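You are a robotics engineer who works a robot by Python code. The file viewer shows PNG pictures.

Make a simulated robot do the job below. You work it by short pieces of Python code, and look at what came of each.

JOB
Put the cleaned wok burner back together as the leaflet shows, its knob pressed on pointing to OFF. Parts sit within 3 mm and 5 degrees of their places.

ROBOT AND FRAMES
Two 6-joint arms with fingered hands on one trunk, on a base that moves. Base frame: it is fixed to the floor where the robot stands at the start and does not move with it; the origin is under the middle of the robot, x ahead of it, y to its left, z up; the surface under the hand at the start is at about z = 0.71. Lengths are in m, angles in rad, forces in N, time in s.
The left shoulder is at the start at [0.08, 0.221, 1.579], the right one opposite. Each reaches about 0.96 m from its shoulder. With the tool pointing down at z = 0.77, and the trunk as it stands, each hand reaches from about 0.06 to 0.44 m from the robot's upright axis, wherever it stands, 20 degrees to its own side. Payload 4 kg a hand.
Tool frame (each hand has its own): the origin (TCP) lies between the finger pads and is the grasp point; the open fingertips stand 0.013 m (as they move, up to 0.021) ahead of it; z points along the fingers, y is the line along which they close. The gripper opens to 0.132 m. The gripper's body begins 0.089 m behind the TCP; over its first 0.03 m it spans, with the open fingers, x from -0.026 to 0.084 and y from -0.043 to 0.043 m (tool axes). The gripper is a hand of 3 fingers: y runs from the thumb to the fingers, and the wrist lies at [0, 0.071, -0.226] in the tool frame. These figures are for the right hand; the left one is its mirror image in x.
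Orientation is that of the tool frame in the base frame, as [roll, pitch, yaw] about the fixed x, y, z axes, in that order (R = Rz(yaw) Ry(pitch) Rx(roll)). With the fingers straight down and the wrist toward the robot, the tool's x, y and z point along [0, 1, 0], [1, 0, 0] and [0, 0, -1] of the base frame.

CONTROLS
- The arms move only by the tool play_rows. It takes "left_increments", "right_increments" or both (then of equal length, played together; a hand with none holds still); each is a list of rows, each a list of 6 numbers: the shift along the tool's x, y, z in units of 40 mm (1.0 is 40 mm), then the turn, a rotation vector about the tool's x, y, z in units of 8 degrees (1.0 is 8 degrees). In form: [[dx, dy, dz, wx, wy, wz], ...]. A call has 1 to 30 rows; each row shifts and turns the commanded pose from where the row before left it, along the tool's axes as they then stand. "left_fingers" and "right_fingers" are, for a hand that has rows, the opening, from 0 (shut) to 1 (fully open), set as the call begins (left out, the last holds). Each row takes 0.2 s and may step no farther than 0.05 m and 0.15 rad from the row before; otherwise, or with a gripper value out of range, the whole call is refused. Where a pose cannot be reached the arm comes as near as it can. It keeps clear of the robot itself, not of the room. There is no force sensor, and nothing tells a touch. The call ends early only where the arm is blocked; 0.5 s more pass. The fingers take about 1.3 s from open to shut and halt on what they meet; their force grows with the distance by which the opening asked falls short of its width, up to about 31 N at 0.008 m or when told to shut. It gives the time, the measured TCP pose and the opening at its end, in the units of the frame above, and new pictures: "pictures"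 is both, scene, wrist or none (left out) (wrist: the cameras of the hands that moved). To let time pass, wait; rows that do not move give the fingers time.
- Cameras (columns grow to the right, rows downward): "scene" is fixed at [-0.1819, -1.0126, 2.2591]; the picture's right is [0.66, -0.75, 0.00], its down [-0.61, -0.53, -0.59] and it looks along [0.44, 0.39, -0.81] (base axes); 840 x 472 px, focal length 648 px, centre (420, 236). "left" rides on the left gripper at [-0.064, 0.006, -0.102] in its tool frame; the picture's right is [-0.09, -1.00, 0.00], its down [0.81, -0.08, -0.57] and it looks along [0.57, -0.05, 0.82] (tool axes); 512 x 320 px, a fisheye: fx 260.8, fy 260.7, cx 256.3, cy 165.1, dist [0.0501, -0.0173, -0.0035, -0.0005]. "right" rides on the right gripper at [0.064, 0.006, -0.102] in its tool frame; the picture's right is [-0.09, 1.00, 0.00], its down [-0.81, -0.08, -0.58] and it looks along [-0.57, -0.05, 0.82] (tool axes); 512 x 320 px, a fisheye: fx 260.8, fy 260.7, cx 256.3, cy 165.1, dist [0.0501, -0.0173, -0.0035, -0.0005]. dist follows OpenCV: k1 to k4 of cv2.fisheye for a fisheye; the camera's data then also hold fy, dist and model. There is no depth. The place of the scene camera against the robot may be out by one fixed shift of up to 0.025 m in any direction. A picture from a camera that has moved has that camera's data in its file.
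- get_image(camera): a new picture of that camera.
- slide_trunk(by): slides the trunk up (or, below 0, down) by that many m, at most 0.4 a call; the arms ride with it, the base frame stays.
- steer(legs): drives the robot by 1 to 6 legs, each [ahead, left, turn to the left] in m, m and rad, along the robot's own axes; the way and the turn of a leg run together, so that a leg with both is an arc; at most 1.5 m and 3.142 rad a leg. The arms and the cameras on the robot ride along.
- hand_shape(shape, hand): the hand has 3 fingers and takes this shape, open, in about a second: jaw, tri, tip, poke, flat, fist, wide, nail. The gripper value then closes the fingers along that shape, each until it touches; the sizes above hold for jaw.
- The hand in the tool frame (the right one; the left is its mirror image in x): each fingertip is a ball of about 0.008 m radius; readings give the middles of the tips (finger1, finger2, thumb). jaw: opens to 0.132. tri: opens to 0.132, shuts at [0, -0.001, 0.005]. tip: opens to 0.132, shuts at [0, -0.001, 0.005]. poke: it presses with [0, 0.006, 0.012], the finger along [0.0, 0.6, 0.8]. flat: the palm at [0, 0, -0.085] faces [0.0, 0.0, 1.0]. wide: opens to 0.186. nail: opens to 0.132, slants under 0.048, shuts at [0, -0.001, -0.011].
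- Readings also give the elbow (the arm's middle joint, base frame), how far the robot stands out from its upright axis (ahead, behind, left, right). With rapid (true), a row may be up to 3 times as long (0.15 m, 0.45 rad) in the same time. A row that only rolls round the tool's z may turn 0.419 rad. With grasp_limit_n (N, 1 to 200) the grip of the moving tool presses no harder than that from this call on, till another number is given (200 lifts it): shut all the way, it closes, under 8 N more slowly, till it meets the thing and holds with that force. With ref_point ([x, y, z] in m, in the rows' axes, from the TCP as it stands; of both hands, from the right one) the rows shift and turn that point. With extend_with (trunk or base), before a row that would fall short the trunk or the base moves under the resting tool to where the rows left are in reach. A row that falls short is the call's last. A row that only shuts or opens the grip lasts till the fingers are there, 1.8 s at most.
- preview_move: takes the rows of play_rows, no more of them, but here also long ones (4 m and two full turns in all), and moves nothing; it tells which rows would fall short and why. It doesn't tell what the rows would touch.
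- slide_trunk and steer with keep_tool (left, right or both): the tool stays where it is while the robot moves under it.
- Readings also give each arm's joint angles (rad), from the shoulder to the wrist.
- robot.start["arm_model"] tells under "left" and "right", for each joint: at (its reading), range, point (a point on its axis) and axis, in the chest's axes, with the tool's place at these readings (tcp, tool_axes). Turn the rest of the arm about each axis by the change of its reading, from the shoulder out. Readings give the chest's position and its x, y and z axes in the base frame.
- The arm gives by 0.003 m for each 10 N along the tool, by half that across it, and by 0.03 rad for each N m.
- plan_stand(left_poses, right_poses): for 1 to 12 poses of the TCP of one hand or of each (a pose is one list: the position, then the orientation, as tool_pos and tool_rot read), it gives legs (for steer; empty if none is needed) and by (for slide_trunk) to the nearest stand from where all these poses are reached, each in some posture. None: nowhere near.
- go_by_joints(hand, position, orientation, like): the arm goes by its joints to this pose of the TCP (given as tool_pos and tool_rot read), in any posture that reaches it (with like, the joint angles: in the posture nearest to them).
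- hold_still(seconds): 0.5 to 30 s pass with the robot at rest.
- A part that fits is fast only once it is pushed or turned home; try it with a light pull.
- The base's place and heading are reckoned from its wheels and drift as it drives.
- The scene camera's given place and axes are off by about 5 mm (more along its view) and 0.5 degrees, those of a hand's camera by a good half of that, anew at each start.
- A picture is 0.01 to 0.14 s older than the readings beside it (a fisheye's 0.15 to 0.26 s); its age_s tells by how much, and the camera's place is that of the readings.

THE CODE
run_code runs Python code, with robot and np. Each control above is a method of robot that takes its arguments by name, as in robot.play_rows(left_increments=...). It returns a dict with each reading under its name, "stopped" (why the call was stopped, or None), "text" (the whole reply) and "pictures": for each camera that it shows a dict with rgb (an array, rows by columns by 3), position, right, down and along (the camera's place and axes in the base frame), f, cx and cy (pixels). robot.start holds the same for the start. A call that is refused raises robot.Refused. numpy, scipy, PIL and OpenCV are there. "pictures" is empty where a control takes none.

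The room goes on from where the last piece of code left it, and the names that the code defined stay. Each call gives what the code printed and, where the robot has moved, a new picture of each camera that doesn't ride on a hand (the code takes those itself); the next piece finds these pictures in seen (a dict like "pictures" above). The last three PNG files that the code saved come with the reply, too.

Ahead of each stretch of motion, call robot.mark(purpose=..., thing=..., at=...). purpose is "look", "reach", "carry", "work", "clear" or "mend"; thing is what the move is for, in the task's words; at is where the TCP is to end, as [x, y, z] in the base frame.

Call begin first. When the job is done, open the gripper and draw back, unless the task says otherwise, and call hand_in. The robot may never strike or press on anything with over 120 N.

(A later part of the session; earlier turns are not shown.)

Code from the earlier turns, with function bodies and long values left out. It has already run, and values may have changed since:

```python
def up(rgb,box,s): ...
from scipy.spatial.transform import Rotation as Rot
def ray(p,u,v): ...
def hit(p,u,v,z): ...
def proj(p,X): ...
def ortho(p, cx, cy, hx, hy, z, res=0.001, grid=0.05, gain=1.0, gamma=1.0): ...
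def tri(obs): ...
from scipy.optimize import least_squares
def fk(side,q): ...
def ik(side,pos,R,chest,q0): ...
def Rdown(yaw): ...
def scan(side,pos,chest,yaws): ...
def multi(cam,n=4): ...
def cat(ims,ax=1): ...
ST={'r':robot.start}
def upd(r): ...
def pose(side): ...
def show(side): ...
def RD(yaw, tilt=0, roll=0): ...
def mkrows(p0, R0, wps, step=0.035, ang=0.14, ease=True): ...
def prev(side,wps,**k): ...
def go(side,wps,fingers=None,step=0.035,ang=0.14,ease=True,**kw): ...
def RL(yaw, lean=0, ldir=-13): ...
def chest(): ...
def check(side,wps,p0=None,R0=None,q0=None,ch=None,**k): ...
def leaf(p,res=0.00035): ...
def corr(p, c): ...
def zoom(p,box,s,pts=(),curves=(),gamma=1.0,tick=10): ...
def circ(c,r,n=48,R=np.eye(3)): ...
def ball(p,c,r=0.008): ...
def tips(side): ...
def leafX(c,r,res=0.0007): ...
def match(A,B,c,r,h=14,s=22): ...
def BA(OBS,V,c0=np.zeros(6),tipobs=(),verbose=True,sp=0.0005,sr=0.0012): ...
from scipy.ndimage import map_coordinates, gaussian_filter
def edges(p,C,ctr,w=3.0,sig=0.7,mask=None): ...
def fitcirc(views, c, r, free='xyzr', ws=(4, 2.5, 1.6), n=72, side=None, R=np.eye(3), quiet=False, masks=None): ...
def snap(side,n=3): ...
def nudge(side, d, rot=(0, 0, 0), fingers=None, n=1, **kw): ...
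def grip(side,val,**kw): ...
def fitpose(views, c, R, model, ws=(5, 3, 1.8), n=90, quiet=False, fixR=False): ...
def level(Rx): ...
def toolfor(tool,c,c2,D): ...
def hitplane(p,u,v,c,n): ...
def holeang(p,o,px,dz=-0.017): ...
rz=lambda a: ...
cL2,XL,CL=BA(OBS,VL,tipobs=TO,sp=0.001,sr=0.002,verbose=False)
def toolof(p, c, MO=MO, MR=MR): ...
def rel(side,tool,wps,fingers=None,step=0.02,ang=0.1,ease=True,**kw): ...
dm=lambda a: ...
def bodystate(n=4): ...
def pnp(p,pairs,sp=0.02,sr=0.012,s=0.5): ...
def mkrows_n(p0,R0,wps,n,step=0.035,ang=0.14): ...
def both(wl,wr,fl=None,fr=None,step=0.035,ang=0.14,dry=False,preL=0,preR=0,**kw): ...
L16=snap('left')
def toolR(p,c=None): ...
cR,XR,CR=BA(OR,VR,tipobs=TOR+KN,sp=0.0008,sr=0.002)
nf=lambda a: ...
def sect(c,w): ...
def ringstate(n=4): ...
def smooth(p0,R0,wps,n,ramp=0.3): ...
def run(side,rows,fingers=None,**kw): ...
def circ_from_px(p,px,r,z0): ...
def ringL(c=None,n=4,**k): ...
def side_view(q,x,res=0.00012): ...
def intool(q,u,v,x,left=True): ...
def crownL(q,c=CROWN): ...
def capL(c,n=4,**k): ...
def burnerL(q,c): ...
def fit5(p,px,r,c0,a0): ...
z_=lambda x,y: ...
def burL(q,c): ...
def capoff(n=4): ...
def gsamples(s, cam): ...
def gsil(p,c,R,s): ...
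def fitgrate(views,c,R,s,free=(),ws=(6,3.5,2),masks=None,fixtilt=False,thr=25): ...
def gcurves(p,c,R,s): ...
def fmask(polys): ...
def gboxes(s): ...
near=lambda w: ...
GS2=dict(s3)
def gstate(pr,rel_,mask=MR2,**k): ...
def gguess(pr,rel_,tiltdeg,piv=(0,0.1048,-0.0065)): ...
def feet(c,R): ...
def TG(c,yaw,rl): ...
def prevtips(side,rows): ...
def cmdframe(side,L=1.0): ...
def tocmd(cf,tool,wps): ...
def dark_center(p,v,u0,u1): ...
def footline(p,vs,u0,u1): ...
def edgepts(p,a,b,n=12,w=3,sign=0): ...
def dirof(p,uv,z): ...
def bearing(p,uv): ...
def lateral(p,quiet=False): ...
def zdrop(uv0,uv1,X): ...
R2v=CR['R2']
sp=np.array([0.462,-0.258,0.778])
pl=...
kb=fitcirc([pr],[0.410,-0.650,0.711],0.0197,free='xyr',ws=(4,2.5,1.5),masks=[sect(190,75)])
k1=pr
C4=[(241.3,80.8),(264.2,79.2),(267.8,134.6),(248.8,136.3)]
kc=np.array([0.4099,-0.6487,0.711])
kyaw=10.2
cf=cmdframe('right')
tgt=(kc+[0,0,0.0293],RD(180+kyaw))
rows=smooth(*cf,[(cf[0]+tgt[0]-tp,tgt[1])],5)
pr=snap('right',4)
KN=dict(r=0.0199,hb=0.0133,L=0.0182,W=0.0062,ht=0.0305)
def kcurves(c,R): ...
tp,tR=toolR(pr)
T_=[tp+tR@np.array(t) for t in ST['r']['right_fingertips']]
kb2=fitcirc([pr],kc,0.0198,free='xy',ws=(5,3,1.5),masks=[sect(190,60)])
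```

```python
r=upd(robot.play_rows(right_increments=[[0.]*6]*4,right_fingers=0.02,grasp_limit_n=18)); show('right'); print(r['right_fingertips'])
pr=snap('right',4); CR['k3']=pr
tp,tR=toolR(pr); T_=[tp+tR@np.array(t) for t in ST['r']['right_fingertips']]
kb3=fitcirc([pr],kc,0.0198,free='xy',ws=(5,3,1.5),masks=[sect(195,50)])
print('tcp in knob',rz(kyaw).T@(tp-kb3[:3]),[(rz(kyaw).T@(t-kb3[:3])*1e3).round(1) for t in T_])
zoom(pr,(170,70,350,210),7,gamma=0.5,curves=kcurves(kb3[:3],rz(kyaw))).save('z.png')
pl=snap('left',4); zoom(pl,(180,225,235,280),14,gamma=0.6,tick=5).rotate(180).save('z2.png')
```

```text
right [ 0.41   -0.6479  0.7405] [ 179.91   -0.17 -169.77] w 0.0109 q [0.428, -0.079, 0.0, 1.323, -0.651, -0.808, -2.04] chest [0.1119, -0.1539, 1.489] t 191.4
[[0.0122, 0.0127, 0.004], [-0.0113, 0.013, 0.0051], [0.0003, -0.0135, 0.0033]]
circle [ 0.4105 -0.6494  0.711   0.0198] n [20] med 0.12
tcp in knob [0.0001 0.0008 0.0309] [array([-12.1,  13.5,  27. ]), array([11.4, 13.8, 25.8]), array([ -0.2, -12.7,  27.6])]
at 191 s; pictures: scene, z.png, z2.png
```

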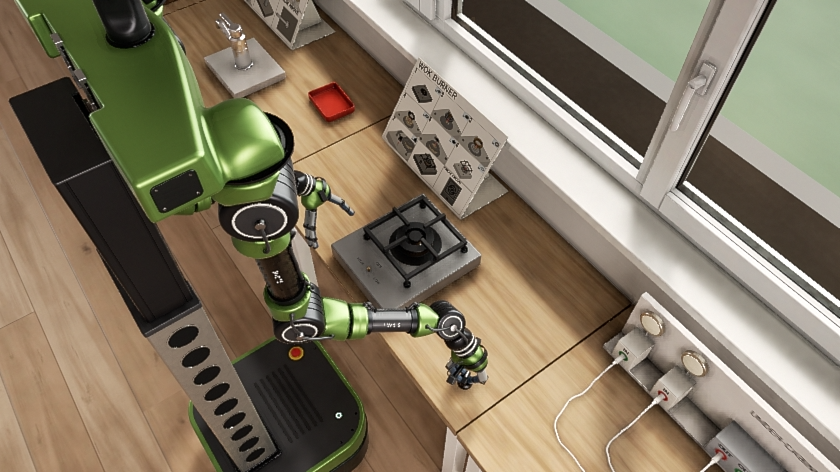

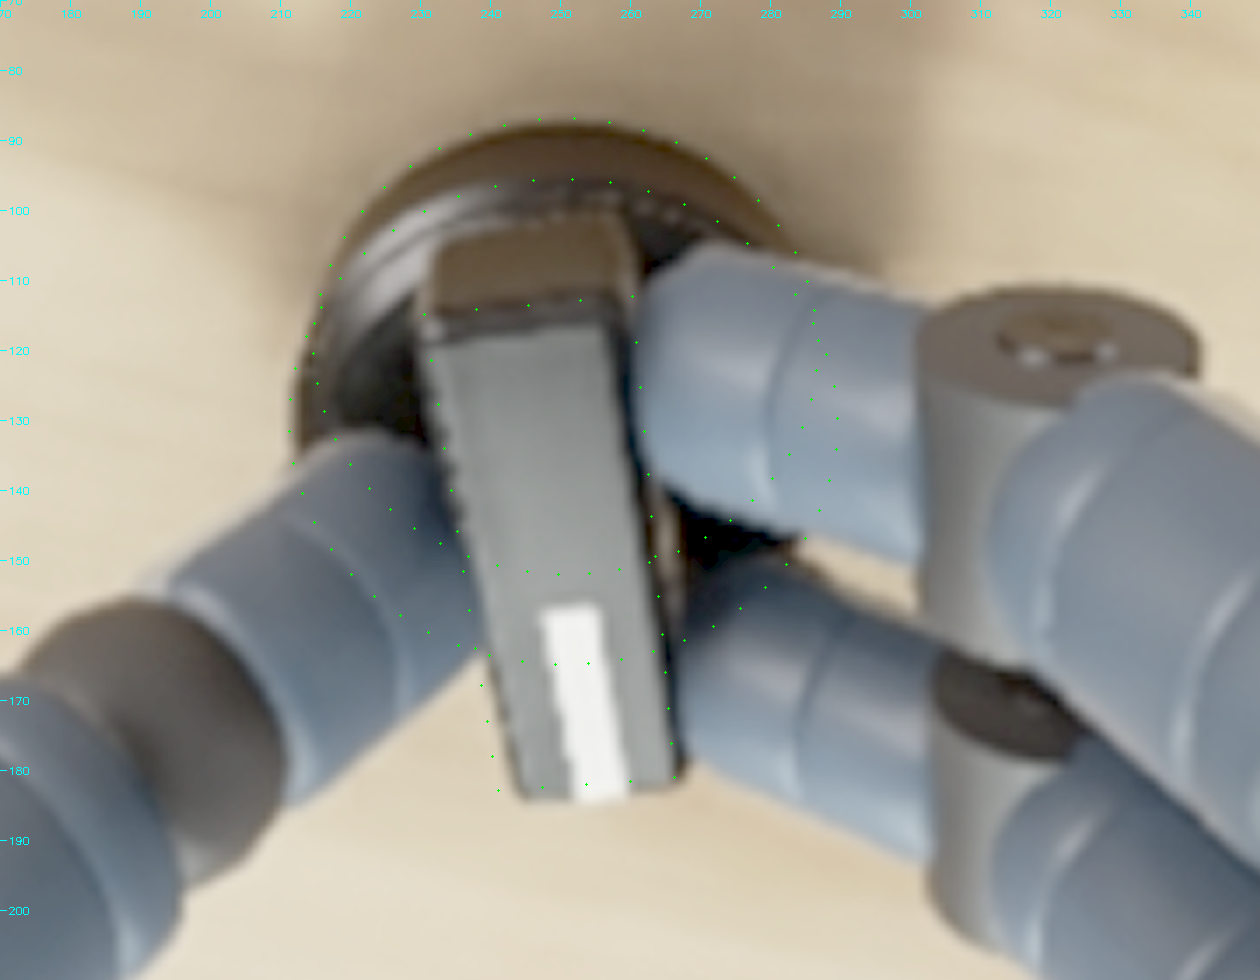

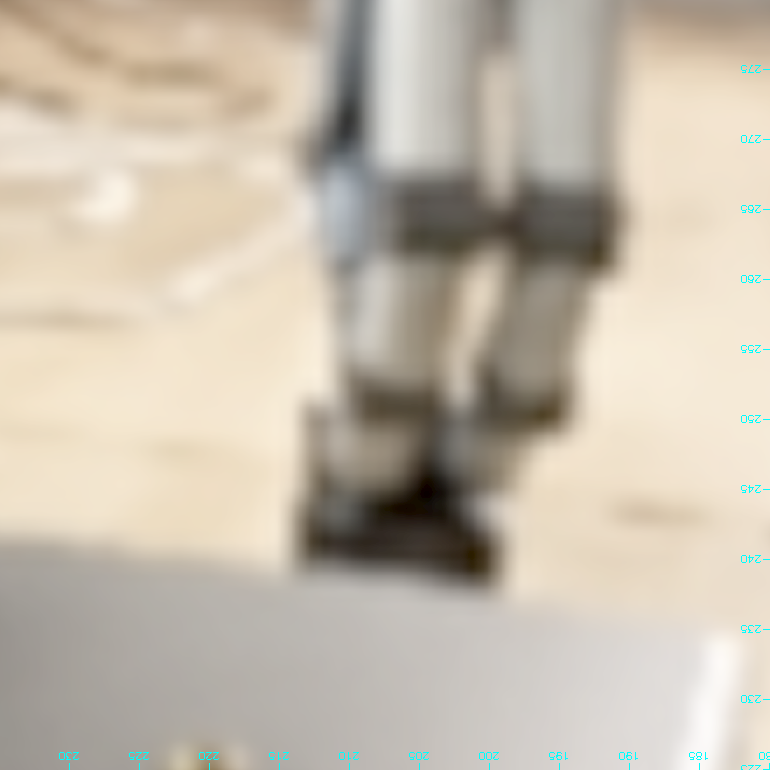

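```python
robot.mark(purpose='carry',thing='knob',at=[0.465,-0.260,0.812])
cf=cmdframe('right')
run('right',smooth(*cf,[(cf[0]+[0,0,0.035],cf[1])],4))
pr=snap('right',4); CR['k4']=pr; pl=snap('left',4); print(ST['r']['right_fingertips'])
cat([zoom(q,(190,75,320,200),5.2,gamma=0.5) for q in (CR['k3'],pr)]).save('z.png')
zoom(pl,(180,225,235,280),14,gamma=0.6,tick=5).rotate(180).save('z2.png')
```

```text
right [ 0.4104 -0.6469  0.7754] [ 179.91   -0.17 -169.77] w 0.0104 q [0.426, -0.115, 0.0, 1.468, -0.599, -0.897, -2.122] chest [0.1119, -0.1539, 1.489] t 192.9
[[0.0122, 0.0127, 0.004], [-0.0113, 0.013, 0.0051], [-0.0002, -0.0125, 0.0027]]
at 193 s; pictures: scene, z.png, z2.png
```

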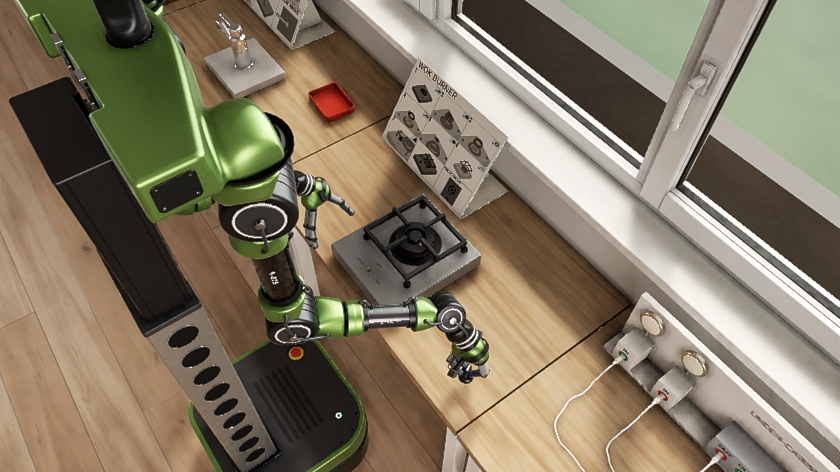

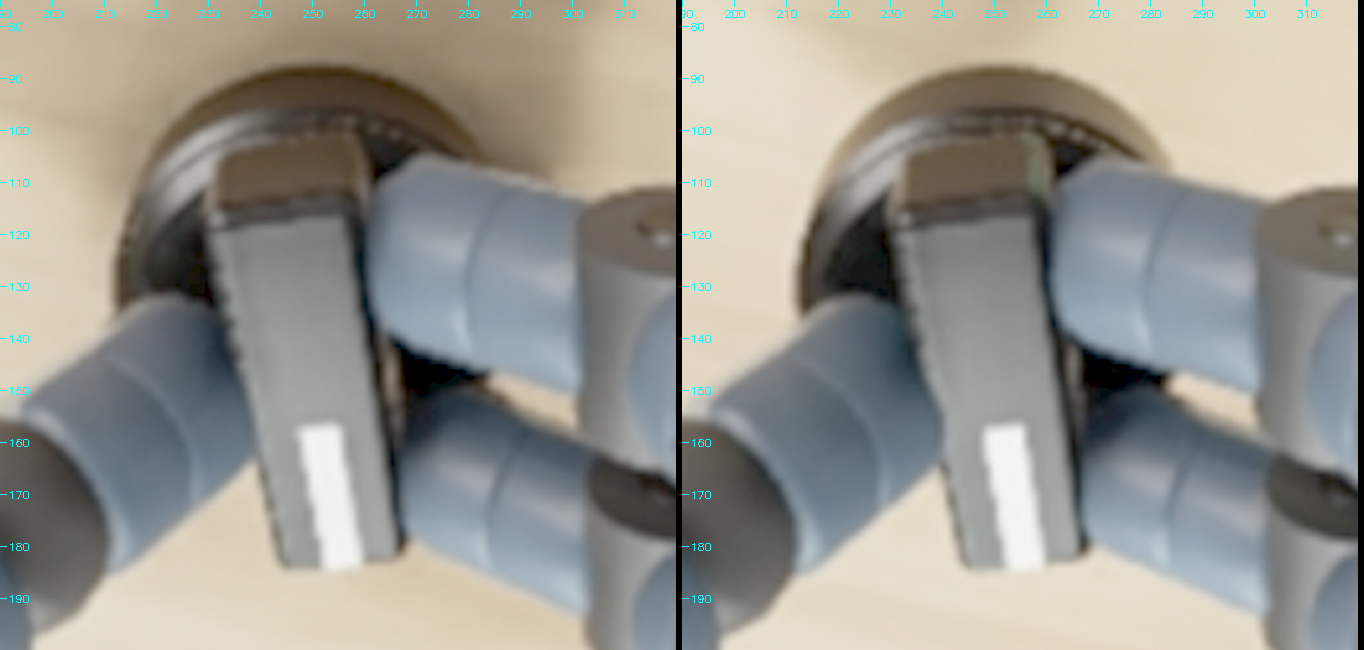

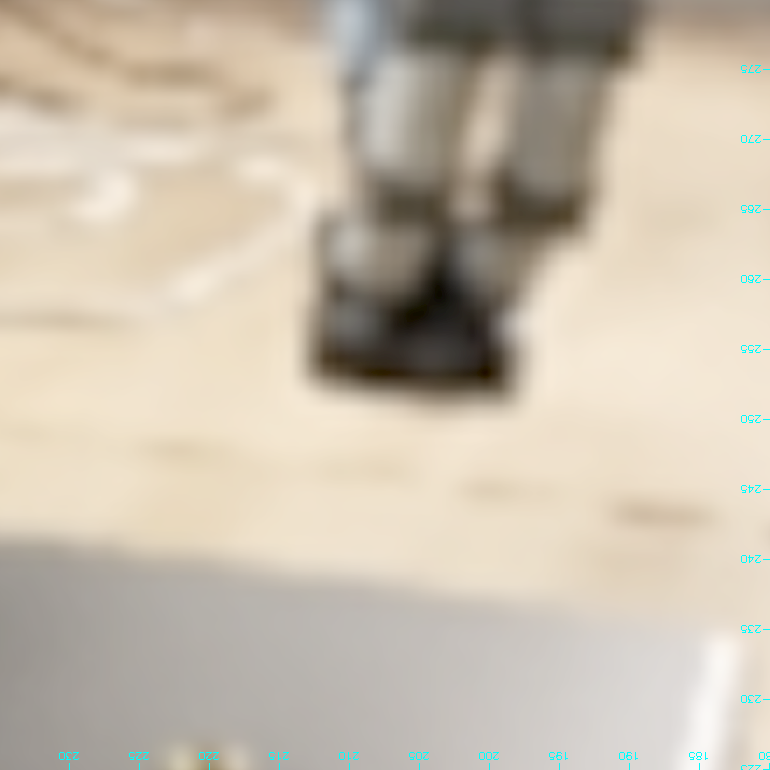

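```python
def camat(tp2,tR2,ref=CR['k4']):
    tp,tR=toolR(ref); q=dict(ref); D=tR2@tR.T; q['position']=tp2+D@(ref['position']-tp)
    for k in ('right','down','along'): q[k]=D@ref[k]
    return q
spR=np.array([0.4645,-0.261,0.7695]); HY=-12.4
X4=np.array([hit(CR['k3'],u,v,0.7415) for u,v in [(230.3,116),(260.5,113),(267.6,181.5),(243.6,184.3)]]); a_=(X4[2]+X4[3]-X4[0]-X4[1]); 
kyt=np.degrees(np.arctan2(a_[1],a_[0]))-(np.degrees(np.arctan2(toolR(CR['k3'])[1][1,0],toolR(CR['k3'])[1][0,0]))+180); print('pointer vs tool',kyt)
via=spR+rz(HY)@np.array([0.008,-0.042,0.0]); via[2]=0.838
Rv=RD(180+HY-kyt)
print(via,proj(camat(via,Rv),np.array([spR,spR+[0,0,0.016]])))
cf=cmdframe('right')
wps=[(np.array([0.413,-0.625,0.812]),RD(188.5)),(np.array([0.428,-0.52,0.836]),RD(181)),(np.array([0.447,-0.38,0.84]),RD(171)),(via,Rv)]
check('right',wps)
rows=smooth(*cf,wps,16); print(prevtips('right',rows))
```

```text
pointer vs tool 1.3854374587656793
[ 0.4633 -0.3037  0.838 ] [[313.9997  80.674 ]
 [319.2165  88.2435]]
12 0.89 0.93 0.85 0.74 0.62 0.52 0.42 0.32 0.23 0.15 0.09 0.07 | q [-0.63 -0.02  0.    1.55 -0.58 -1.94 -1.02]
[[ 0.454 -0.29   0.833]
 [ 0.478 -0.294  0.833]
 [ 0.46  -0.316  0.835]]
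at 193 s; pictures: scene
```

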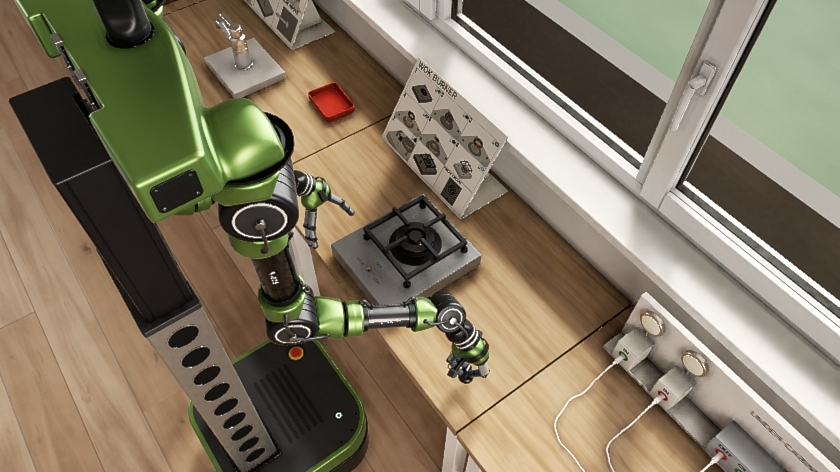

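```python
via=spR+rz(HY)@np.array([0.005,-0.037,0.0]); via[2]=0.834
wps[-1]=(via,Rv)
run('right',smooth(*cf,wps,16))
pr=snap('right',5); CR['k5']=pr; pl=snap('left',5); CL['k5']=pl
zoom(pr,(0,0,512,320),2.6,gamma=0.7,tick=20).save('z.png')
cat([zoom(pl,(185,200,255,290),8,gamma=0.6,tick=5).rotate(180),zoom(pr,(275,55,345,125),10,gamma=0.7,tick=5,pts=[spR,spR+[0,0,0.016]])]).save('z2.png')
```

```text
right [ 0.4619 -0.2967  0.8363] [-179.97   -0.06  166.27] w 0.0104 q [-0.654, -0.017, 0.0, 1.545, -0.571, -1.951, -0.993] chest [0.1119, -0.1528, 1.4892] t 196.5
at 197 s; pictures: scene, z.png, z2.png
```

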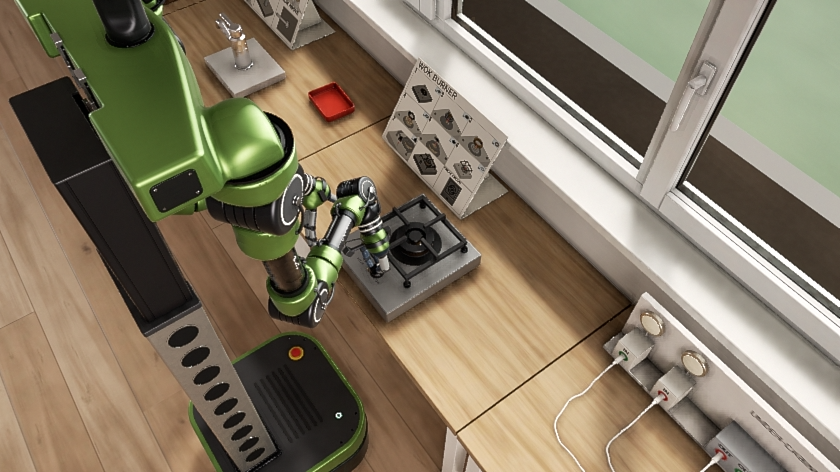

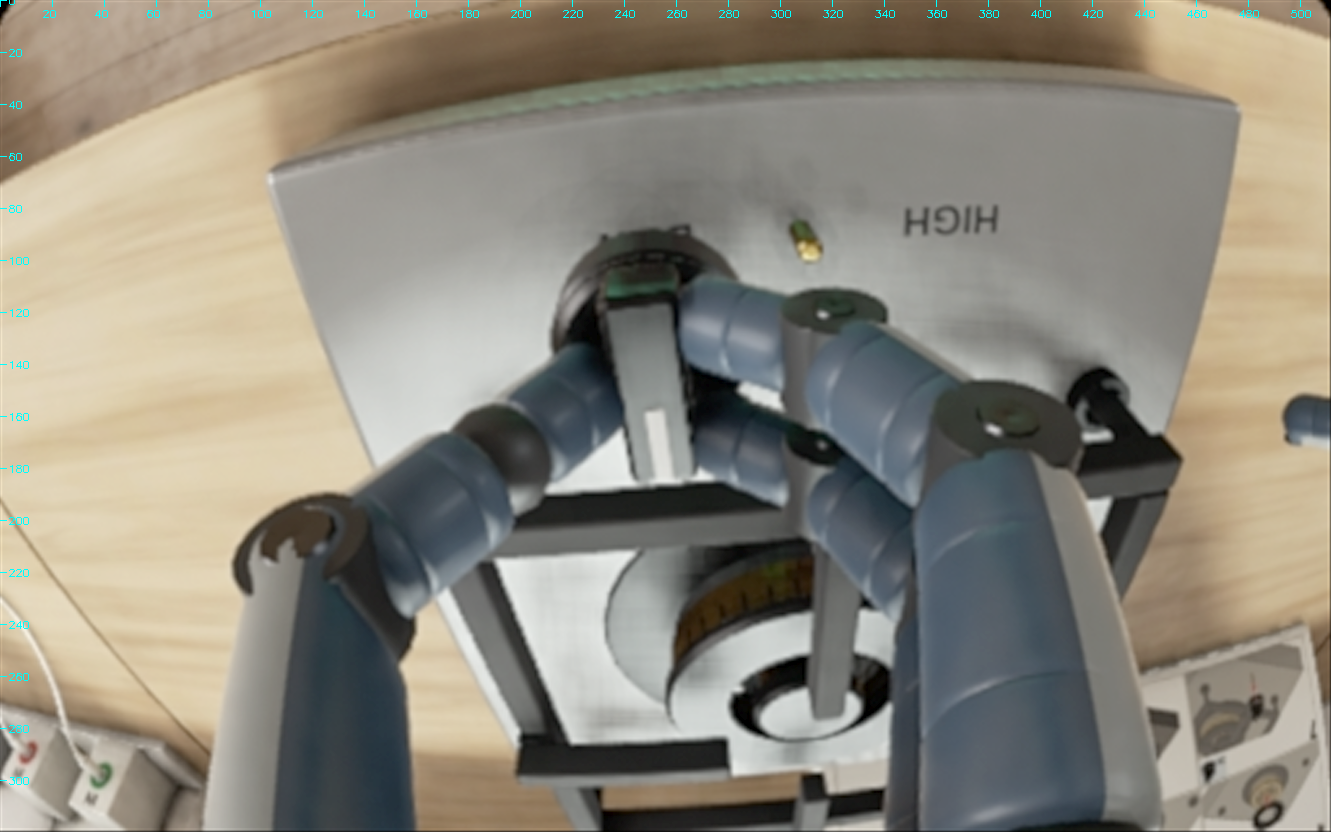

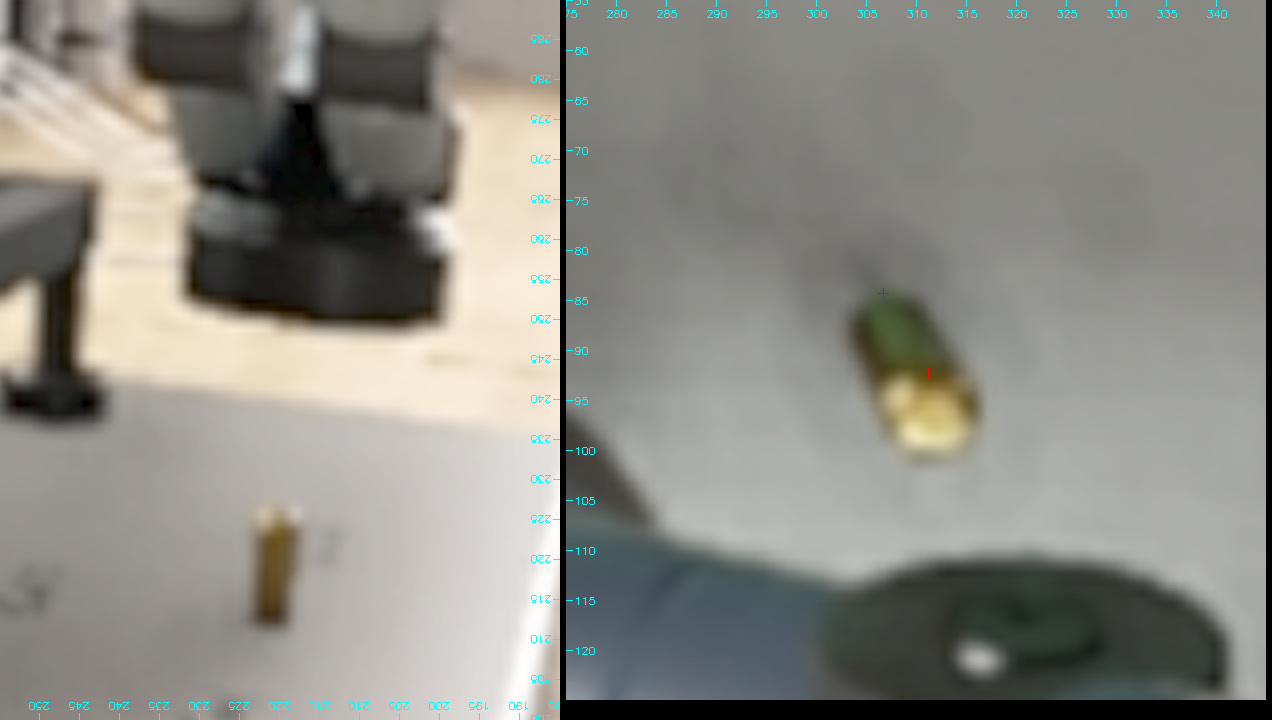

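```python
MK=fmask([[(70,320),(85,200),(180,150),(205,110),(235,80),(290,100),(345,108),(420,150),(430,240),(450,320),(338,320),(335,245),(305,215),(290,190),(238,190),(200,205),(165,240),(165,320)]])
cG,RG,_=fitgrate([pr],[0.619,-0.2965,0.8115],rz(-12.7),GS2,masks=[MK],ws=(6,4,2.5))
cG,RG,_=fitgrate([pr],cG,rz(-12.7),GS2,masks=[MK],fixtilt=True,ws=(4,2.5))
zh=cG[2]-0.042
sT=hit(pr,311.3,96.3,zh+0.0163); sB=hit(pr,307.2,88.2,zh); print('spindle',sT,sB,'in grate',RG.T@(sT-cG))
print('front edge',dirof(pr,edgepts(pr,(150,55.5),(240,41),w=2.5,sign=1),zh)); 
print('right edge',dirof(pr,edgepts(pr,(106,78),(141,175),w=3),zh)); print('left edge',dirof(pr,edgepts(pr,(476,55),(452,155),w=3),zh))
cl_,cr_=hit(pr,476.5,41,zh),hit(pr,103.5,66.5,zh); print('corners',cl_,cr_,np.linalg.norm(cl_-cr_),np.degrees(np.arctan2(*(cl_-cr_)[[1,0]]))-90,'mid lateral vs spindle',(rz(HY).T@((cl_+cr_)/2-sT)*1e3).round(1))
tp,tR=toolR(pr)
def knobpose(q,dz=0.0302):
    tp,tR=toolR(q); Rk=tR@RD(180).T
    k=fitcirc([q],tp-[0,0,dz],0.0198,free='xy',ws=(3,2,1.5),masks=[sect(np.degrees(np.arctan2(tR[1,0],tR[0,0]))+18,42)],quiet=True,n=144)
    return k[:3],Rk
for k in ('k3','k4','k5'):
    c_,R_=knobpose(CR[k]); print(k,(R_.T@(toolR(CR[k])[0]-c_)*1e3).round(2))
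kc5,Rk5=knobpose(pr); print('knob',kc5,'to go',(sT-kc5)*1e3)
cat([zoom(q,(190,75,320,200),5.2,gamma=0.5) for q in (CR['k4'],pr)]).save('z.png')
zoom(pr,(60,0,512,320),3,gamma=0.7,tick=20,curves=gcurves(pr,cG,RG,GS2)).save('z2.png')
```

```text
grate [ 0.622  -0.2951  0.8118] rpy [ -0.12   0.04 -12.62] n [84] med 0.29 {}
grate [ 0.622  -0.2952  0.8118] rpy [ -0.     0.   -12.55] n [84] med 0.26 {}
spindle [ 0.4668 -0.2616  0.7861] [ 0.4672 -0.2614  0.7698] in grate [-0.1588 -0.001  -0.0257]
front edge (array([ 0.4184, -0.321 ,  0.7698]), 80.27782274435916, 0.0006722786151834769)
right edge (array([ 0.4496, -0.3979,  0.7698]), -11.545490294361592, 0.0009586465754995165)
left edge (array([ 0.5155, -0.1321,  0.7698]), -12.350591104302113, 0.0001543520762457809)
corners [ 0.4614 -0.1214  0.7698] [ 0.4021 -0.3859  0.7698] 0.2710239909462962 -12.635313043254769 mid lateral vs spindle [-36.    0.3 -16.3]
k3 [ 0.2   0.91 30.2 ]
k4 [ 0.1   0.75 30.2 ]
k5 [-0.13  0.79 30.2 ]
knob [ 0.4633 -0.2988  0.8051] to go [  3.5354  37.1411 -19.0375]
at 197 s; pictures: z.png, z2.png
```

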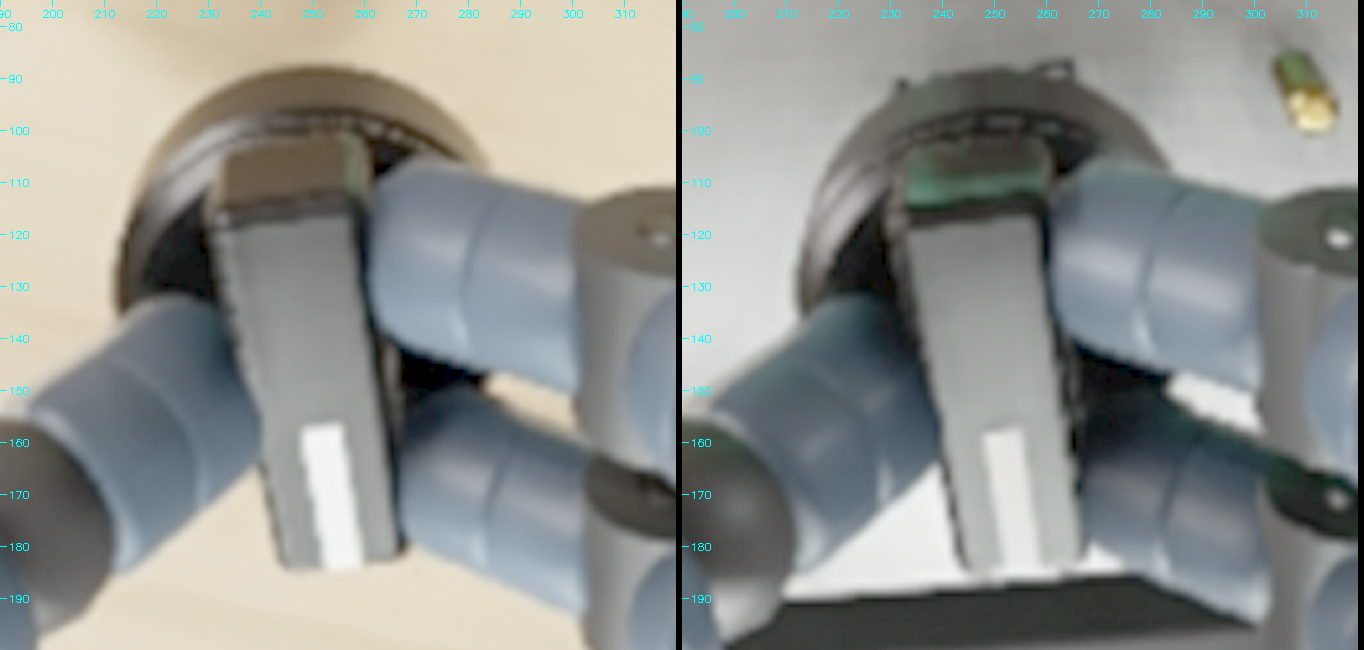

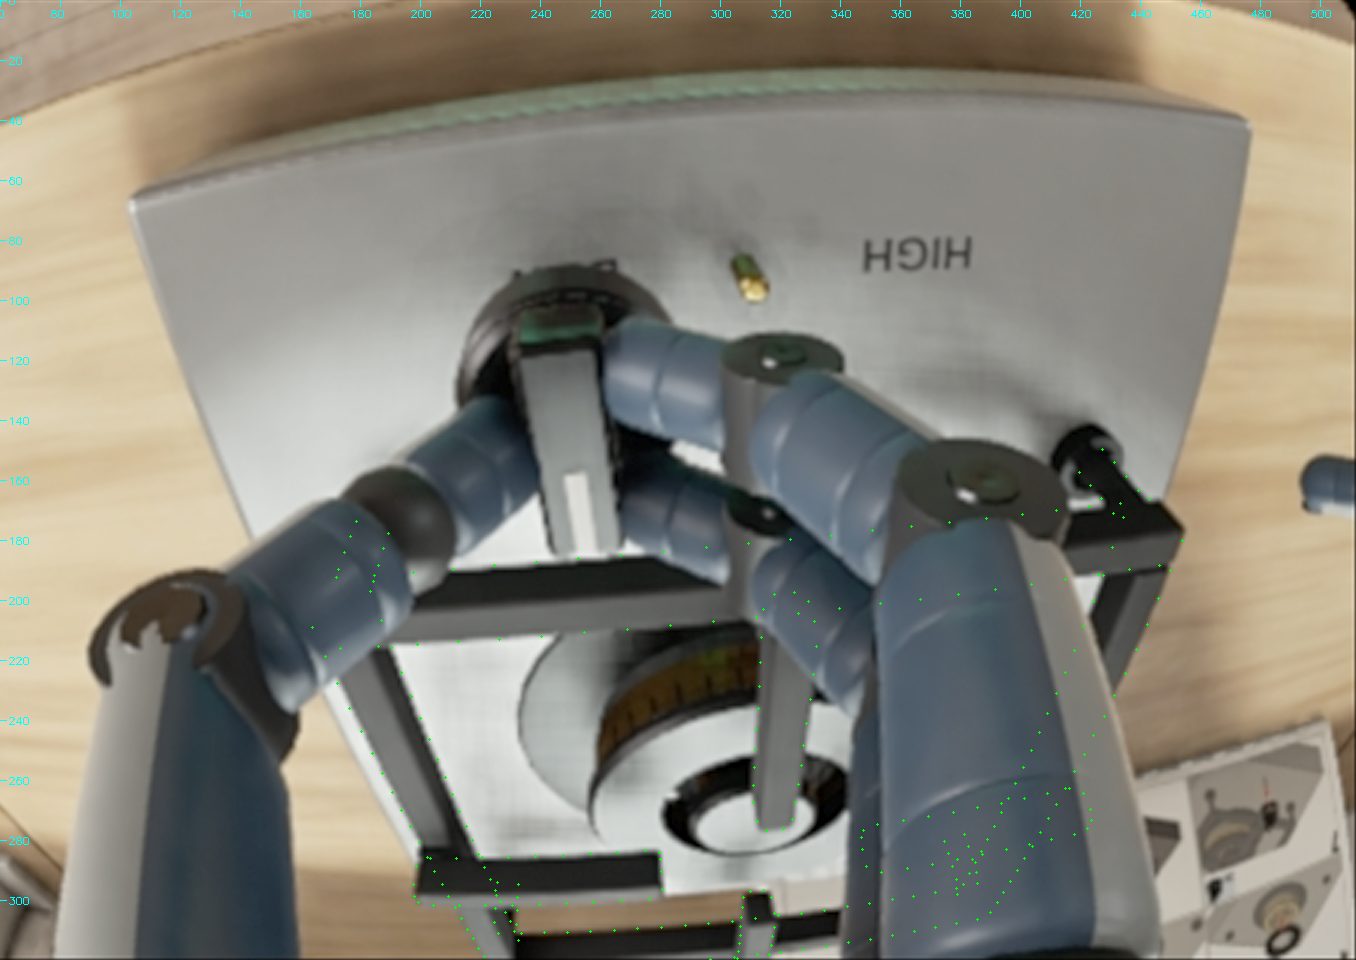

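```python
def ptr(q):
    tp,tR=toolR(q); Rk=tR@RD(180).T; c0=tp+Rk[:,2]*0.0003
    a=edgepts(q,(248.8,160),(251.6,181),w=2.5,sign=1,n=12); b=edgepts(q,(256,160),(259,181),w=2.5,sign=-1,n=12)
    m=(a+b)/2; l=edgepts(q,(233.5,121),(243.2,181),w=2.5,n=2)
    X=np.array([hitplane(q,u,v,c0,Rk[:,2]) for u,v in m]); X=(X-tp)@Rk; f=np.polyfit(X[:,0],X[:,1],1)
    return np.degrees(np.arctan(f[0])),f[1]*1e3
for k in ('k2','k3','k4','k5'): print(k,ptr(CR[k]))
kyt=ptr(pr)[0]
HY=-12.55
cf=cmdframe('right'); print(cf[0],tp,np.degrees(Rot.from_matrix(cf[1]@tR.T).as_rotvec()))
Rn=rz(HY-kyt)@RD(180)
tn=sT+[0,0,0.003]+Rn@tR.T@(tp-kc5)
wps=[(tn+[-0.001,-0.007,0.008],Rn),(tn,Rn)]
run('right',smooth(*cf,tocmd(cf,(tp,tR),wps),6))
pr=snap('right',5); CR['k6']=pr; pl=snap('left',5); CL['k6']=pl
zoom(pr,(0,0,512,320),2.6,gamma=0.7,tick=20).save('z.png')
zoom(pl,(190,200,250,265),14,gamma=0.6,tick=5).rotate(180).save('z2.png')
```

```text
k2 (0.7449038941521875, -0.5723308407170431)
k3 (2.961967745286552, -0.6751114048706375)
k4 (2.4789115138902567, -0.4784045306901503)
k5 (1.500982828263097, -0.5058557064013601)
[ 0.4614 -0.2988  0.8337] [ 0.4634 -0.2979  0.8353] [ 0.1644 -0.016  -0.0484]
right [ 0.4652 -0.2595  0.82  ] [179.79   0.   165.76] w 0.0104 q [-0.733, 0.042, 0.0, 1.433, -0.52, -1.946, -0.88] chest [0.1119, -0.1527, 1.4892] t 198.4
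at 198 s; pictures: scene, z.png, z2.png
```

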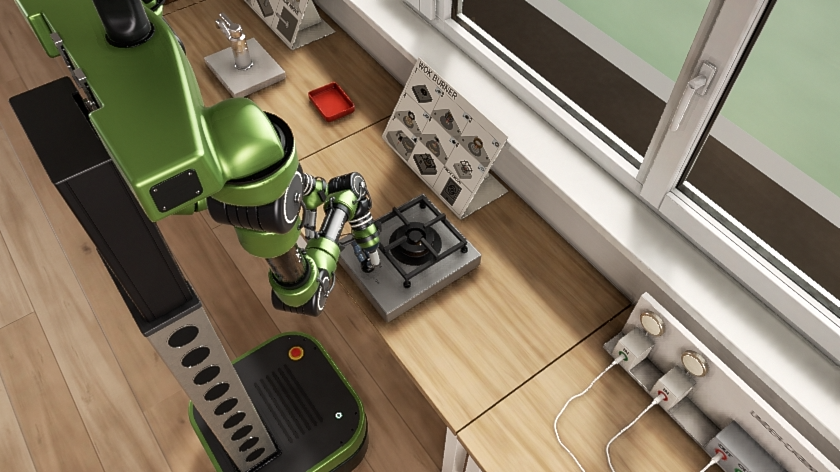

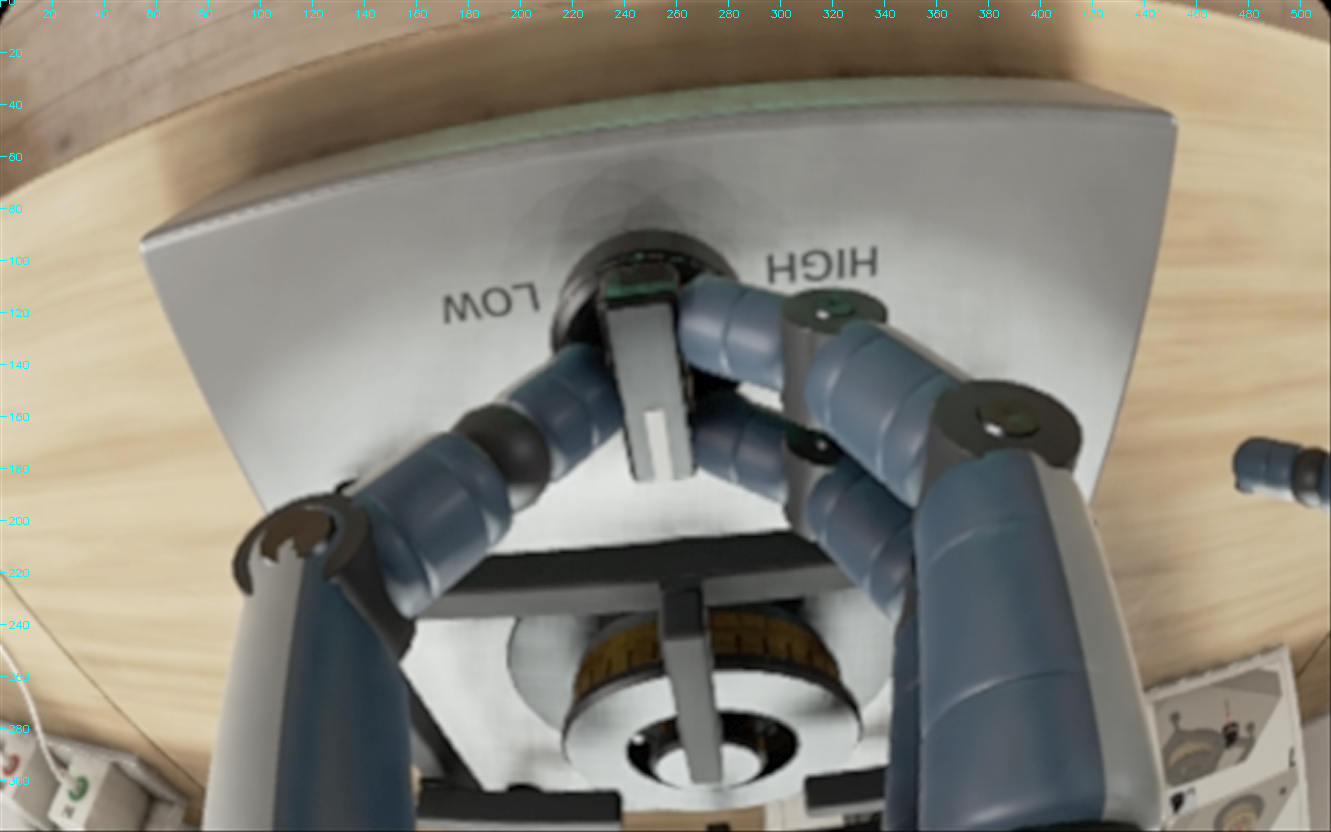

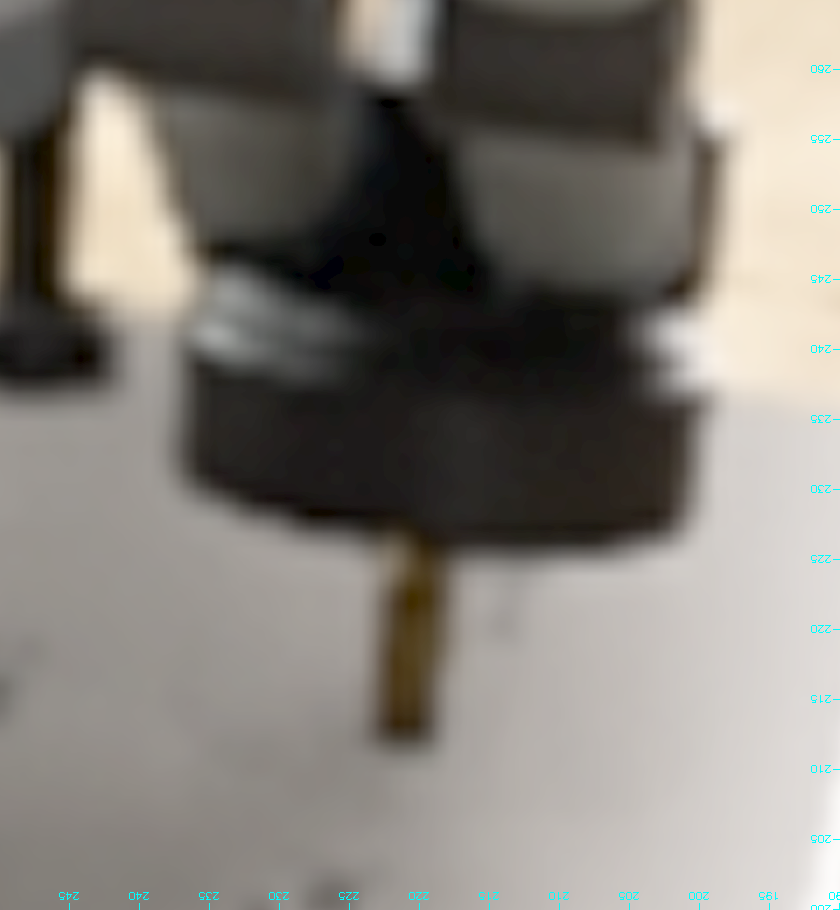

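```python
def side_off(pl,vk=(231,235.5),vs=(214,222)):
    kl=edgepts(pl,(200.6,vk[0]-1.5),(200.2,vk[1]-1.5),n=6,w=3,sign=-1); kr=edgepts(pl,(236.8,vk[0]+1),(236.5,vk[1]+1),n=6,w=3,sign=1)
    sl=edgepts(pl,(218.8,vs[0]),(218.2,vs[1]),n=8,w=2.2,sign=-1); sr=edgepts(pl,(223.1,vs[0]),(222.8,vs[1]),n=8,w=2.2,sign=1)
    b=[bearing(pl,e).mean() for e in (kl,kr,sl,sr)]; D=np.linalg.norm(pl['position'][:2]-[0.4655,-0.2584])
    print('knob w',round((b[1]-b[0])*D*1e3,1),'spindle w',round((b[3]-b[2])*D*1e3,1),'knob-spindle mm',round((np.mean(b[:2])-np.mean(b[2:]))*D*1e3,2),'along',np.round([-np.sin(b[2]),np.cos(b[2])],2))
side_off(pl)
# register the hob's top against picture k5
ref=CR['k5']
def patch(q,X): 
    uv=proj(q,X); g=gaussian_filter(q['rgb'].astype(float).mean(2),0.8); a=map_coordinates(g,[uv[...,1],uv[...,0]],order=1); return (a-a.mean())/a.std()
def grid(c,hx,hy):
    a,b=np.meshgrid(np.arange(-hx,hx,0.0005),np.arange(-hy,hy,0.0005),indexing='ij'); return c+np.stack([a,b,0*a],-1)@rz(HY).T
PATS=[grid(hit(ref,365.5,84.5,zh),0.007,0.018),grid(cl_+rz(HY)@[0.006,-0.002,0],0.005,0.007),grid(cr_+rz(HY)@[0.006,0.002,0],0.005,0.007)]
def register(q):
    T0=[patch(ref,X) for X in PATS]
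    def f(x):
        D=rz(x[3]*300); return np.concatenate([(patch(q,(X-sT)@D.T+sT+x[:3])-t).ravel() for X,t in zip(PATS,T0)])
    best=None
    for x0 in ([0,0,0,0],[-0.002,0,0,0],[0,0.002,0,0],[0,-0.002,0,0],[0.002,0,0,0]):
        o=least_squares(f,x0,x_scale=0.001,diff_step=None,method='lm')
        if best is None or o.cost<best.cost: best=o
    print('hob shift mm',(best.x[:3]*1e3).round(2),'yaw',round(best.x[3]*300,2),'rms',np.sqrt(2*best.cost/len(best.fun)).round(2))
    return sT+best.x[:3],HY+best.x[3]*300
def kstate(q):
    s_,hy=register(q); c_,R_=knobpose(q); tR=toolR(q)[1]; yaw=np.degrees(np.arctan2(R_[1,0],R_[0,0]))+ptr(q)[0]
    print('knob - spindle top (hob axes) mm',(rz(hy).T@(c_-s_)*1e3).round(2),'pointer - OFF',round(yaw-hy,2),'in hand',(R_.T@(toolR(q)[0]-c_)*1e3).round(2))
    return s_,hy,c_,yaw
st=kstate(pr)
```

```text
knob w 38.7 spindle w 5.2 knob-spindle mm -0.54 along [ 1.   -0.08]
hob shift mm [-1.55  0.65  0.4 ] yaw -0.14 rms 0.76
knob - spindle top (hob axes) mm [0.89 0.94 3.37] pointer - OFF 0.05 in hand [-0.17  0.91 30.2 ]
at 198 s; pictures: none, as the robot has not moved
```

```python
def midline(q,L,R,z,hy):
    l=np.array([hit(q,u,v,z) for u,v in edgepts(q,*L,w=3.5,n=20)])@rz(hy); r=np.array([hit(q,u,v,z) for u,v in edgepts(q,*R,w=3.5,n=20)])@rz(hy)
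    return l,r
l5,r5=midline(ref,((475.5,52),(461,125)),((107,82),(130,147)),zh,HY); l6,r6=midline(pr,((451,56),(435,140)),((58.5,104),(88,170)),zh,HY)
for l,r,X in ((l5,r5,sT),(l6,r6,st[2])):
    Xh=X@rz(HY); print('width',(np.median(l[:,1])-np.median(r[:,1])).round(4),'sd',l[:,1].std().round(4),r[:,1].std().round(4),'point - midline mm',((Xh[1]-(np.median(l[:,1])+np.median(r[:,1]))/2)*1e3).round(2))
a,b=hit(pr,451.8,46,zh),hit(pr,54.8,94,zh); print(np.linalg.norm(a-b),(rz(HY).T@(st[2]-(a+b)/2)*1e3).round(1))
P0=PATS[0]; T0=patch(ref,P0)
o=least_squares(lambda x:(patch(pr,P0+[x[0],x[1],0.0004])-T0).ravel(),[-0.0015,0.0006],x_scale=0.001); print('HIGH only',o.x*1e3,np.sqrt(2*o.cost/len(o.fun)))
print((rz(HY).T@(st[2]-sT-np.r_[o.x,0])*1e3).round(2))
```

```text
width 0.2745 sd 0.0001 0.0008 point - midline mm 0.34
width 0.2752 sd 0.0001 0.0002 point - midline mm 0.44
0.2713369517123982 [35.6 -0.1 20.1]
HIGH only [-1.4977  0.6078] 0.8999022580659398
[0.84 0.97 3.77]
at 198 s; pictures: none, as the robot has not moved
```

```python
robot.mark(purpose='work',thing='knob',at=[0.4655,-0.2598,0.800])
cf=cmdframe('right'); print(cf[0])
run('right',smooth(*cf,[(cf[0]+[0.0005,-0.0002,-0.010],cf[1])],5))
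pr=snap('right',5); CR['k7']=pr; pl=snap('left',5); CL['k7']=pl; print(ST['r']['right_fingertips'])
def zleft(pl,v0):
    e=edgepts(pl,(206,v0-0.2),(214,v0),n=8,w=5,sign=-1); e2=edgepts(pl,(225,v0+1.5),(230,v0+2.5),n=5,w=5,sign=-1)
    # near rim of the knob's skirt: cylinder r=0.02 round the spindle
    zs=[]
    for u,v in np.vstack([e,e2]):
        d=ray(pl,u,v); o=pl['position'][:2]-[0.4655,-0.2584]; a=d[:2]@d[:2]; b=o@d[:2]; t=(-b-np.sqrt(max(b*b-a*(o@o-0.0198**2),0)))/a; zs.append(pl['position'][2]+t*d[2])
    return np.median(zs[:8]),np.median(zs[8:])
print('skirt z before',zleft(CL['k6'],226),'now',zleft(pl,217))
cat([zoom(q,(190,195,250,265),11,gamma=0.6,tick=5).rotate(180) for q in (CL['k6'],pl)]).save('z2.png')
cat([zoom(q,(160,75,345,200),3.7,gamma=0.6) for q in (CR['k6'],pr)]).save('z.png')
```

```text
[ 0.4647 -0.2618  0.8177]
right [ 0.4646 -0.2605  0.8102] [179.97   0.   165.93] w 0.0105 q [-0.73, 0.049, 0.0, 1.395, -0.517, -1.918, -0.871] chest [0.1119, -0.1525, 1.4892] t 200.1
[[0.0122, 0.0127, 0.004], [-0.0119, 0.0124, 0.0044], [-0.0002, -0.0125, 0.0027]]
skirt z before (0.7877911454991318, 0.787960912515665) now (0.7783771875668506, 0.7787559579092636)
at 200 s; pictures: scene, z2.png, z.png
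```

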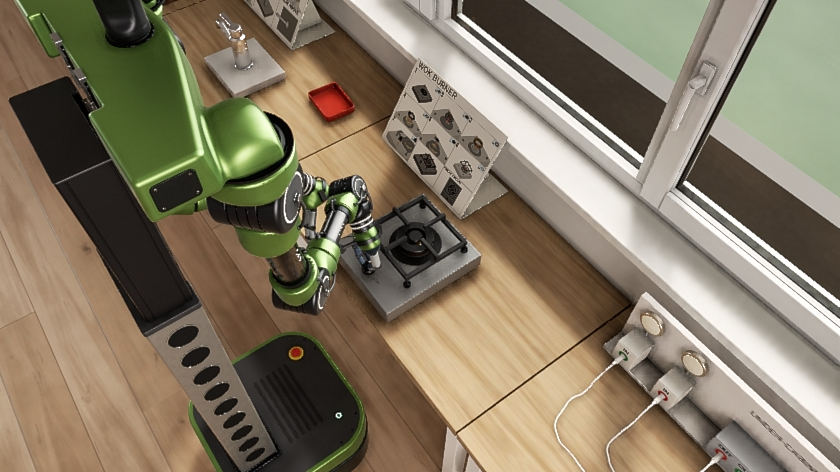

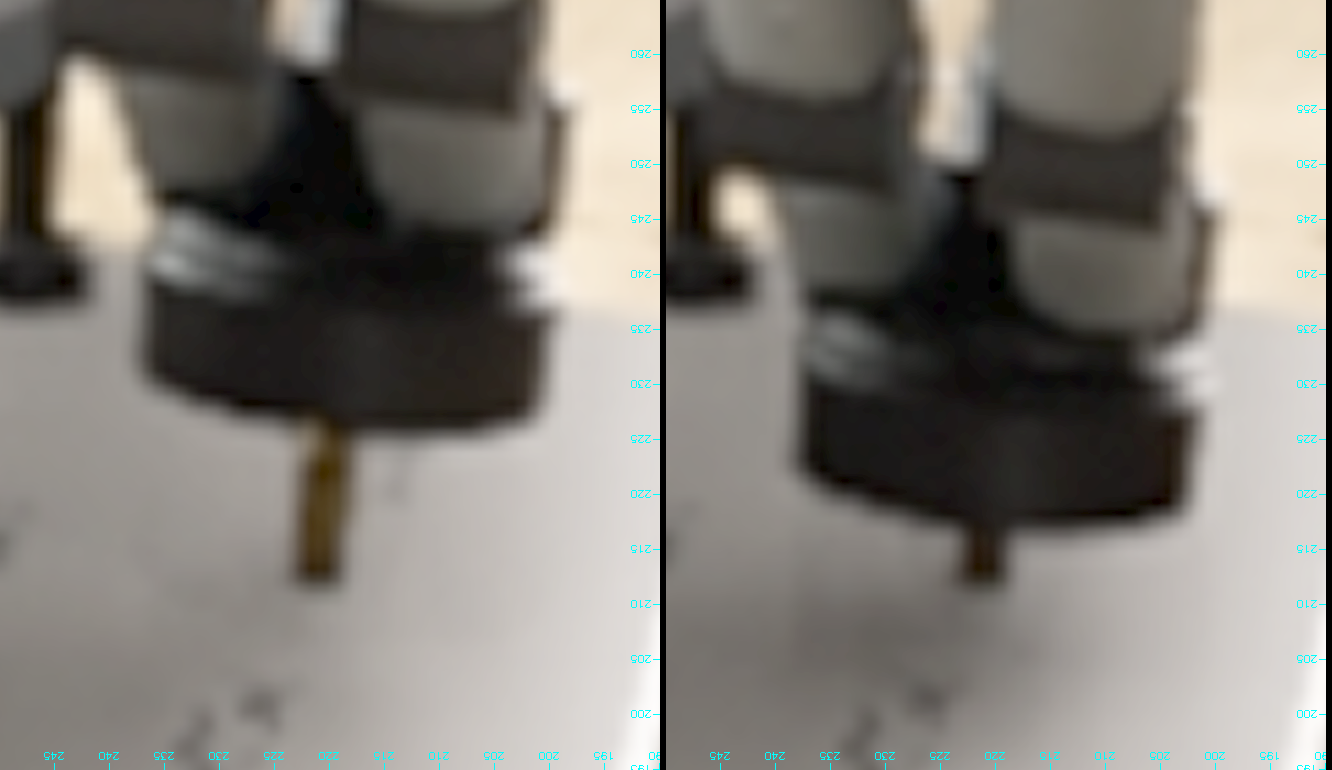

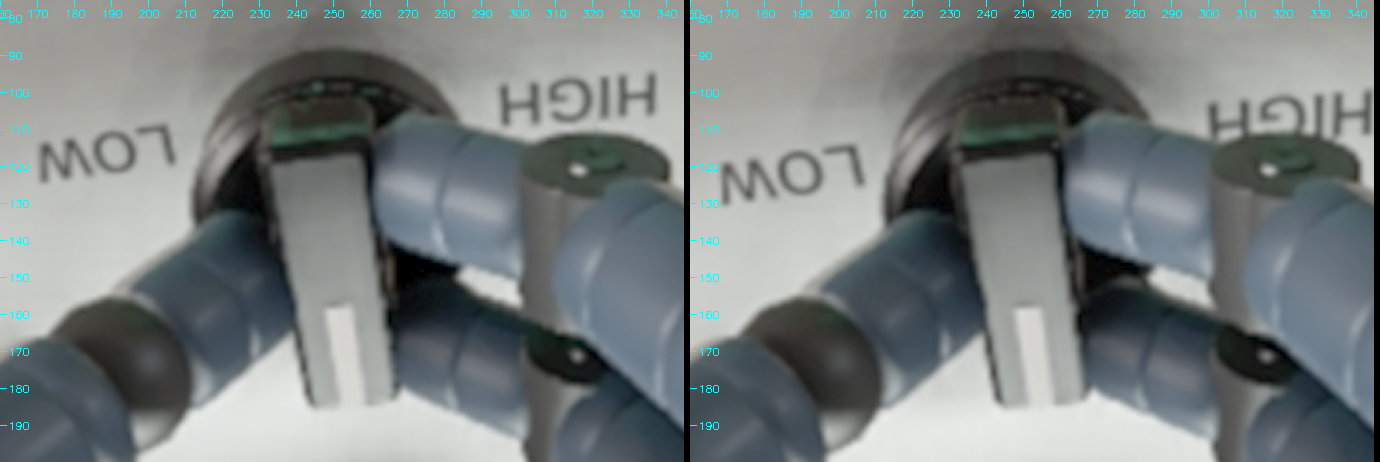

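```python
cf=cmdframe('right'); print(cf[0])
run('right',smooth(*cf,[(cf[0]+[0,0,-0.012],cf[1])],5))
pr=snap('right',5); CR['k8']=pr; pl=snap('left',5); CL['k8']=pl; print(ST['r']['right_fingertips'])
print('skirt z',zleft(pl,210.5),'cmd',cmdframe('right')[0])
cat([zoom(q,(190,195,250,265),11,gamma=0.6,tick=5).rotate(180) for q in (CL['k7'],pl)]).save('z2.png')
cat([zoom(q,(160,75,345,200),3.7,gamma=0.6) for q in (CR['k7'],pr)]).save('z.png')
```

```text
[ 0.465  -0.2618  0.8077]
right [ 0.4654 -0.2604  0.8012] [179.97   0.06 165.87] w 0.0105 q [-0.731, 0.058, 0.0, 1.358, -0.513, -1.895, -0.853] chest [0.1112, -0.153, 1.4899] t 201.4
[[0.0122, 0.0127, 0.004], [-0.0119, 0.0124, 0.0044], [-0.0002, -0.0125, 0.0027]]
skirt z (0.7766619036448591, 0.7775374978325497) cmd [ 0.465  -0.2618  0.7964]
at 201 s; pictures: scene, z2.png, z.png
```

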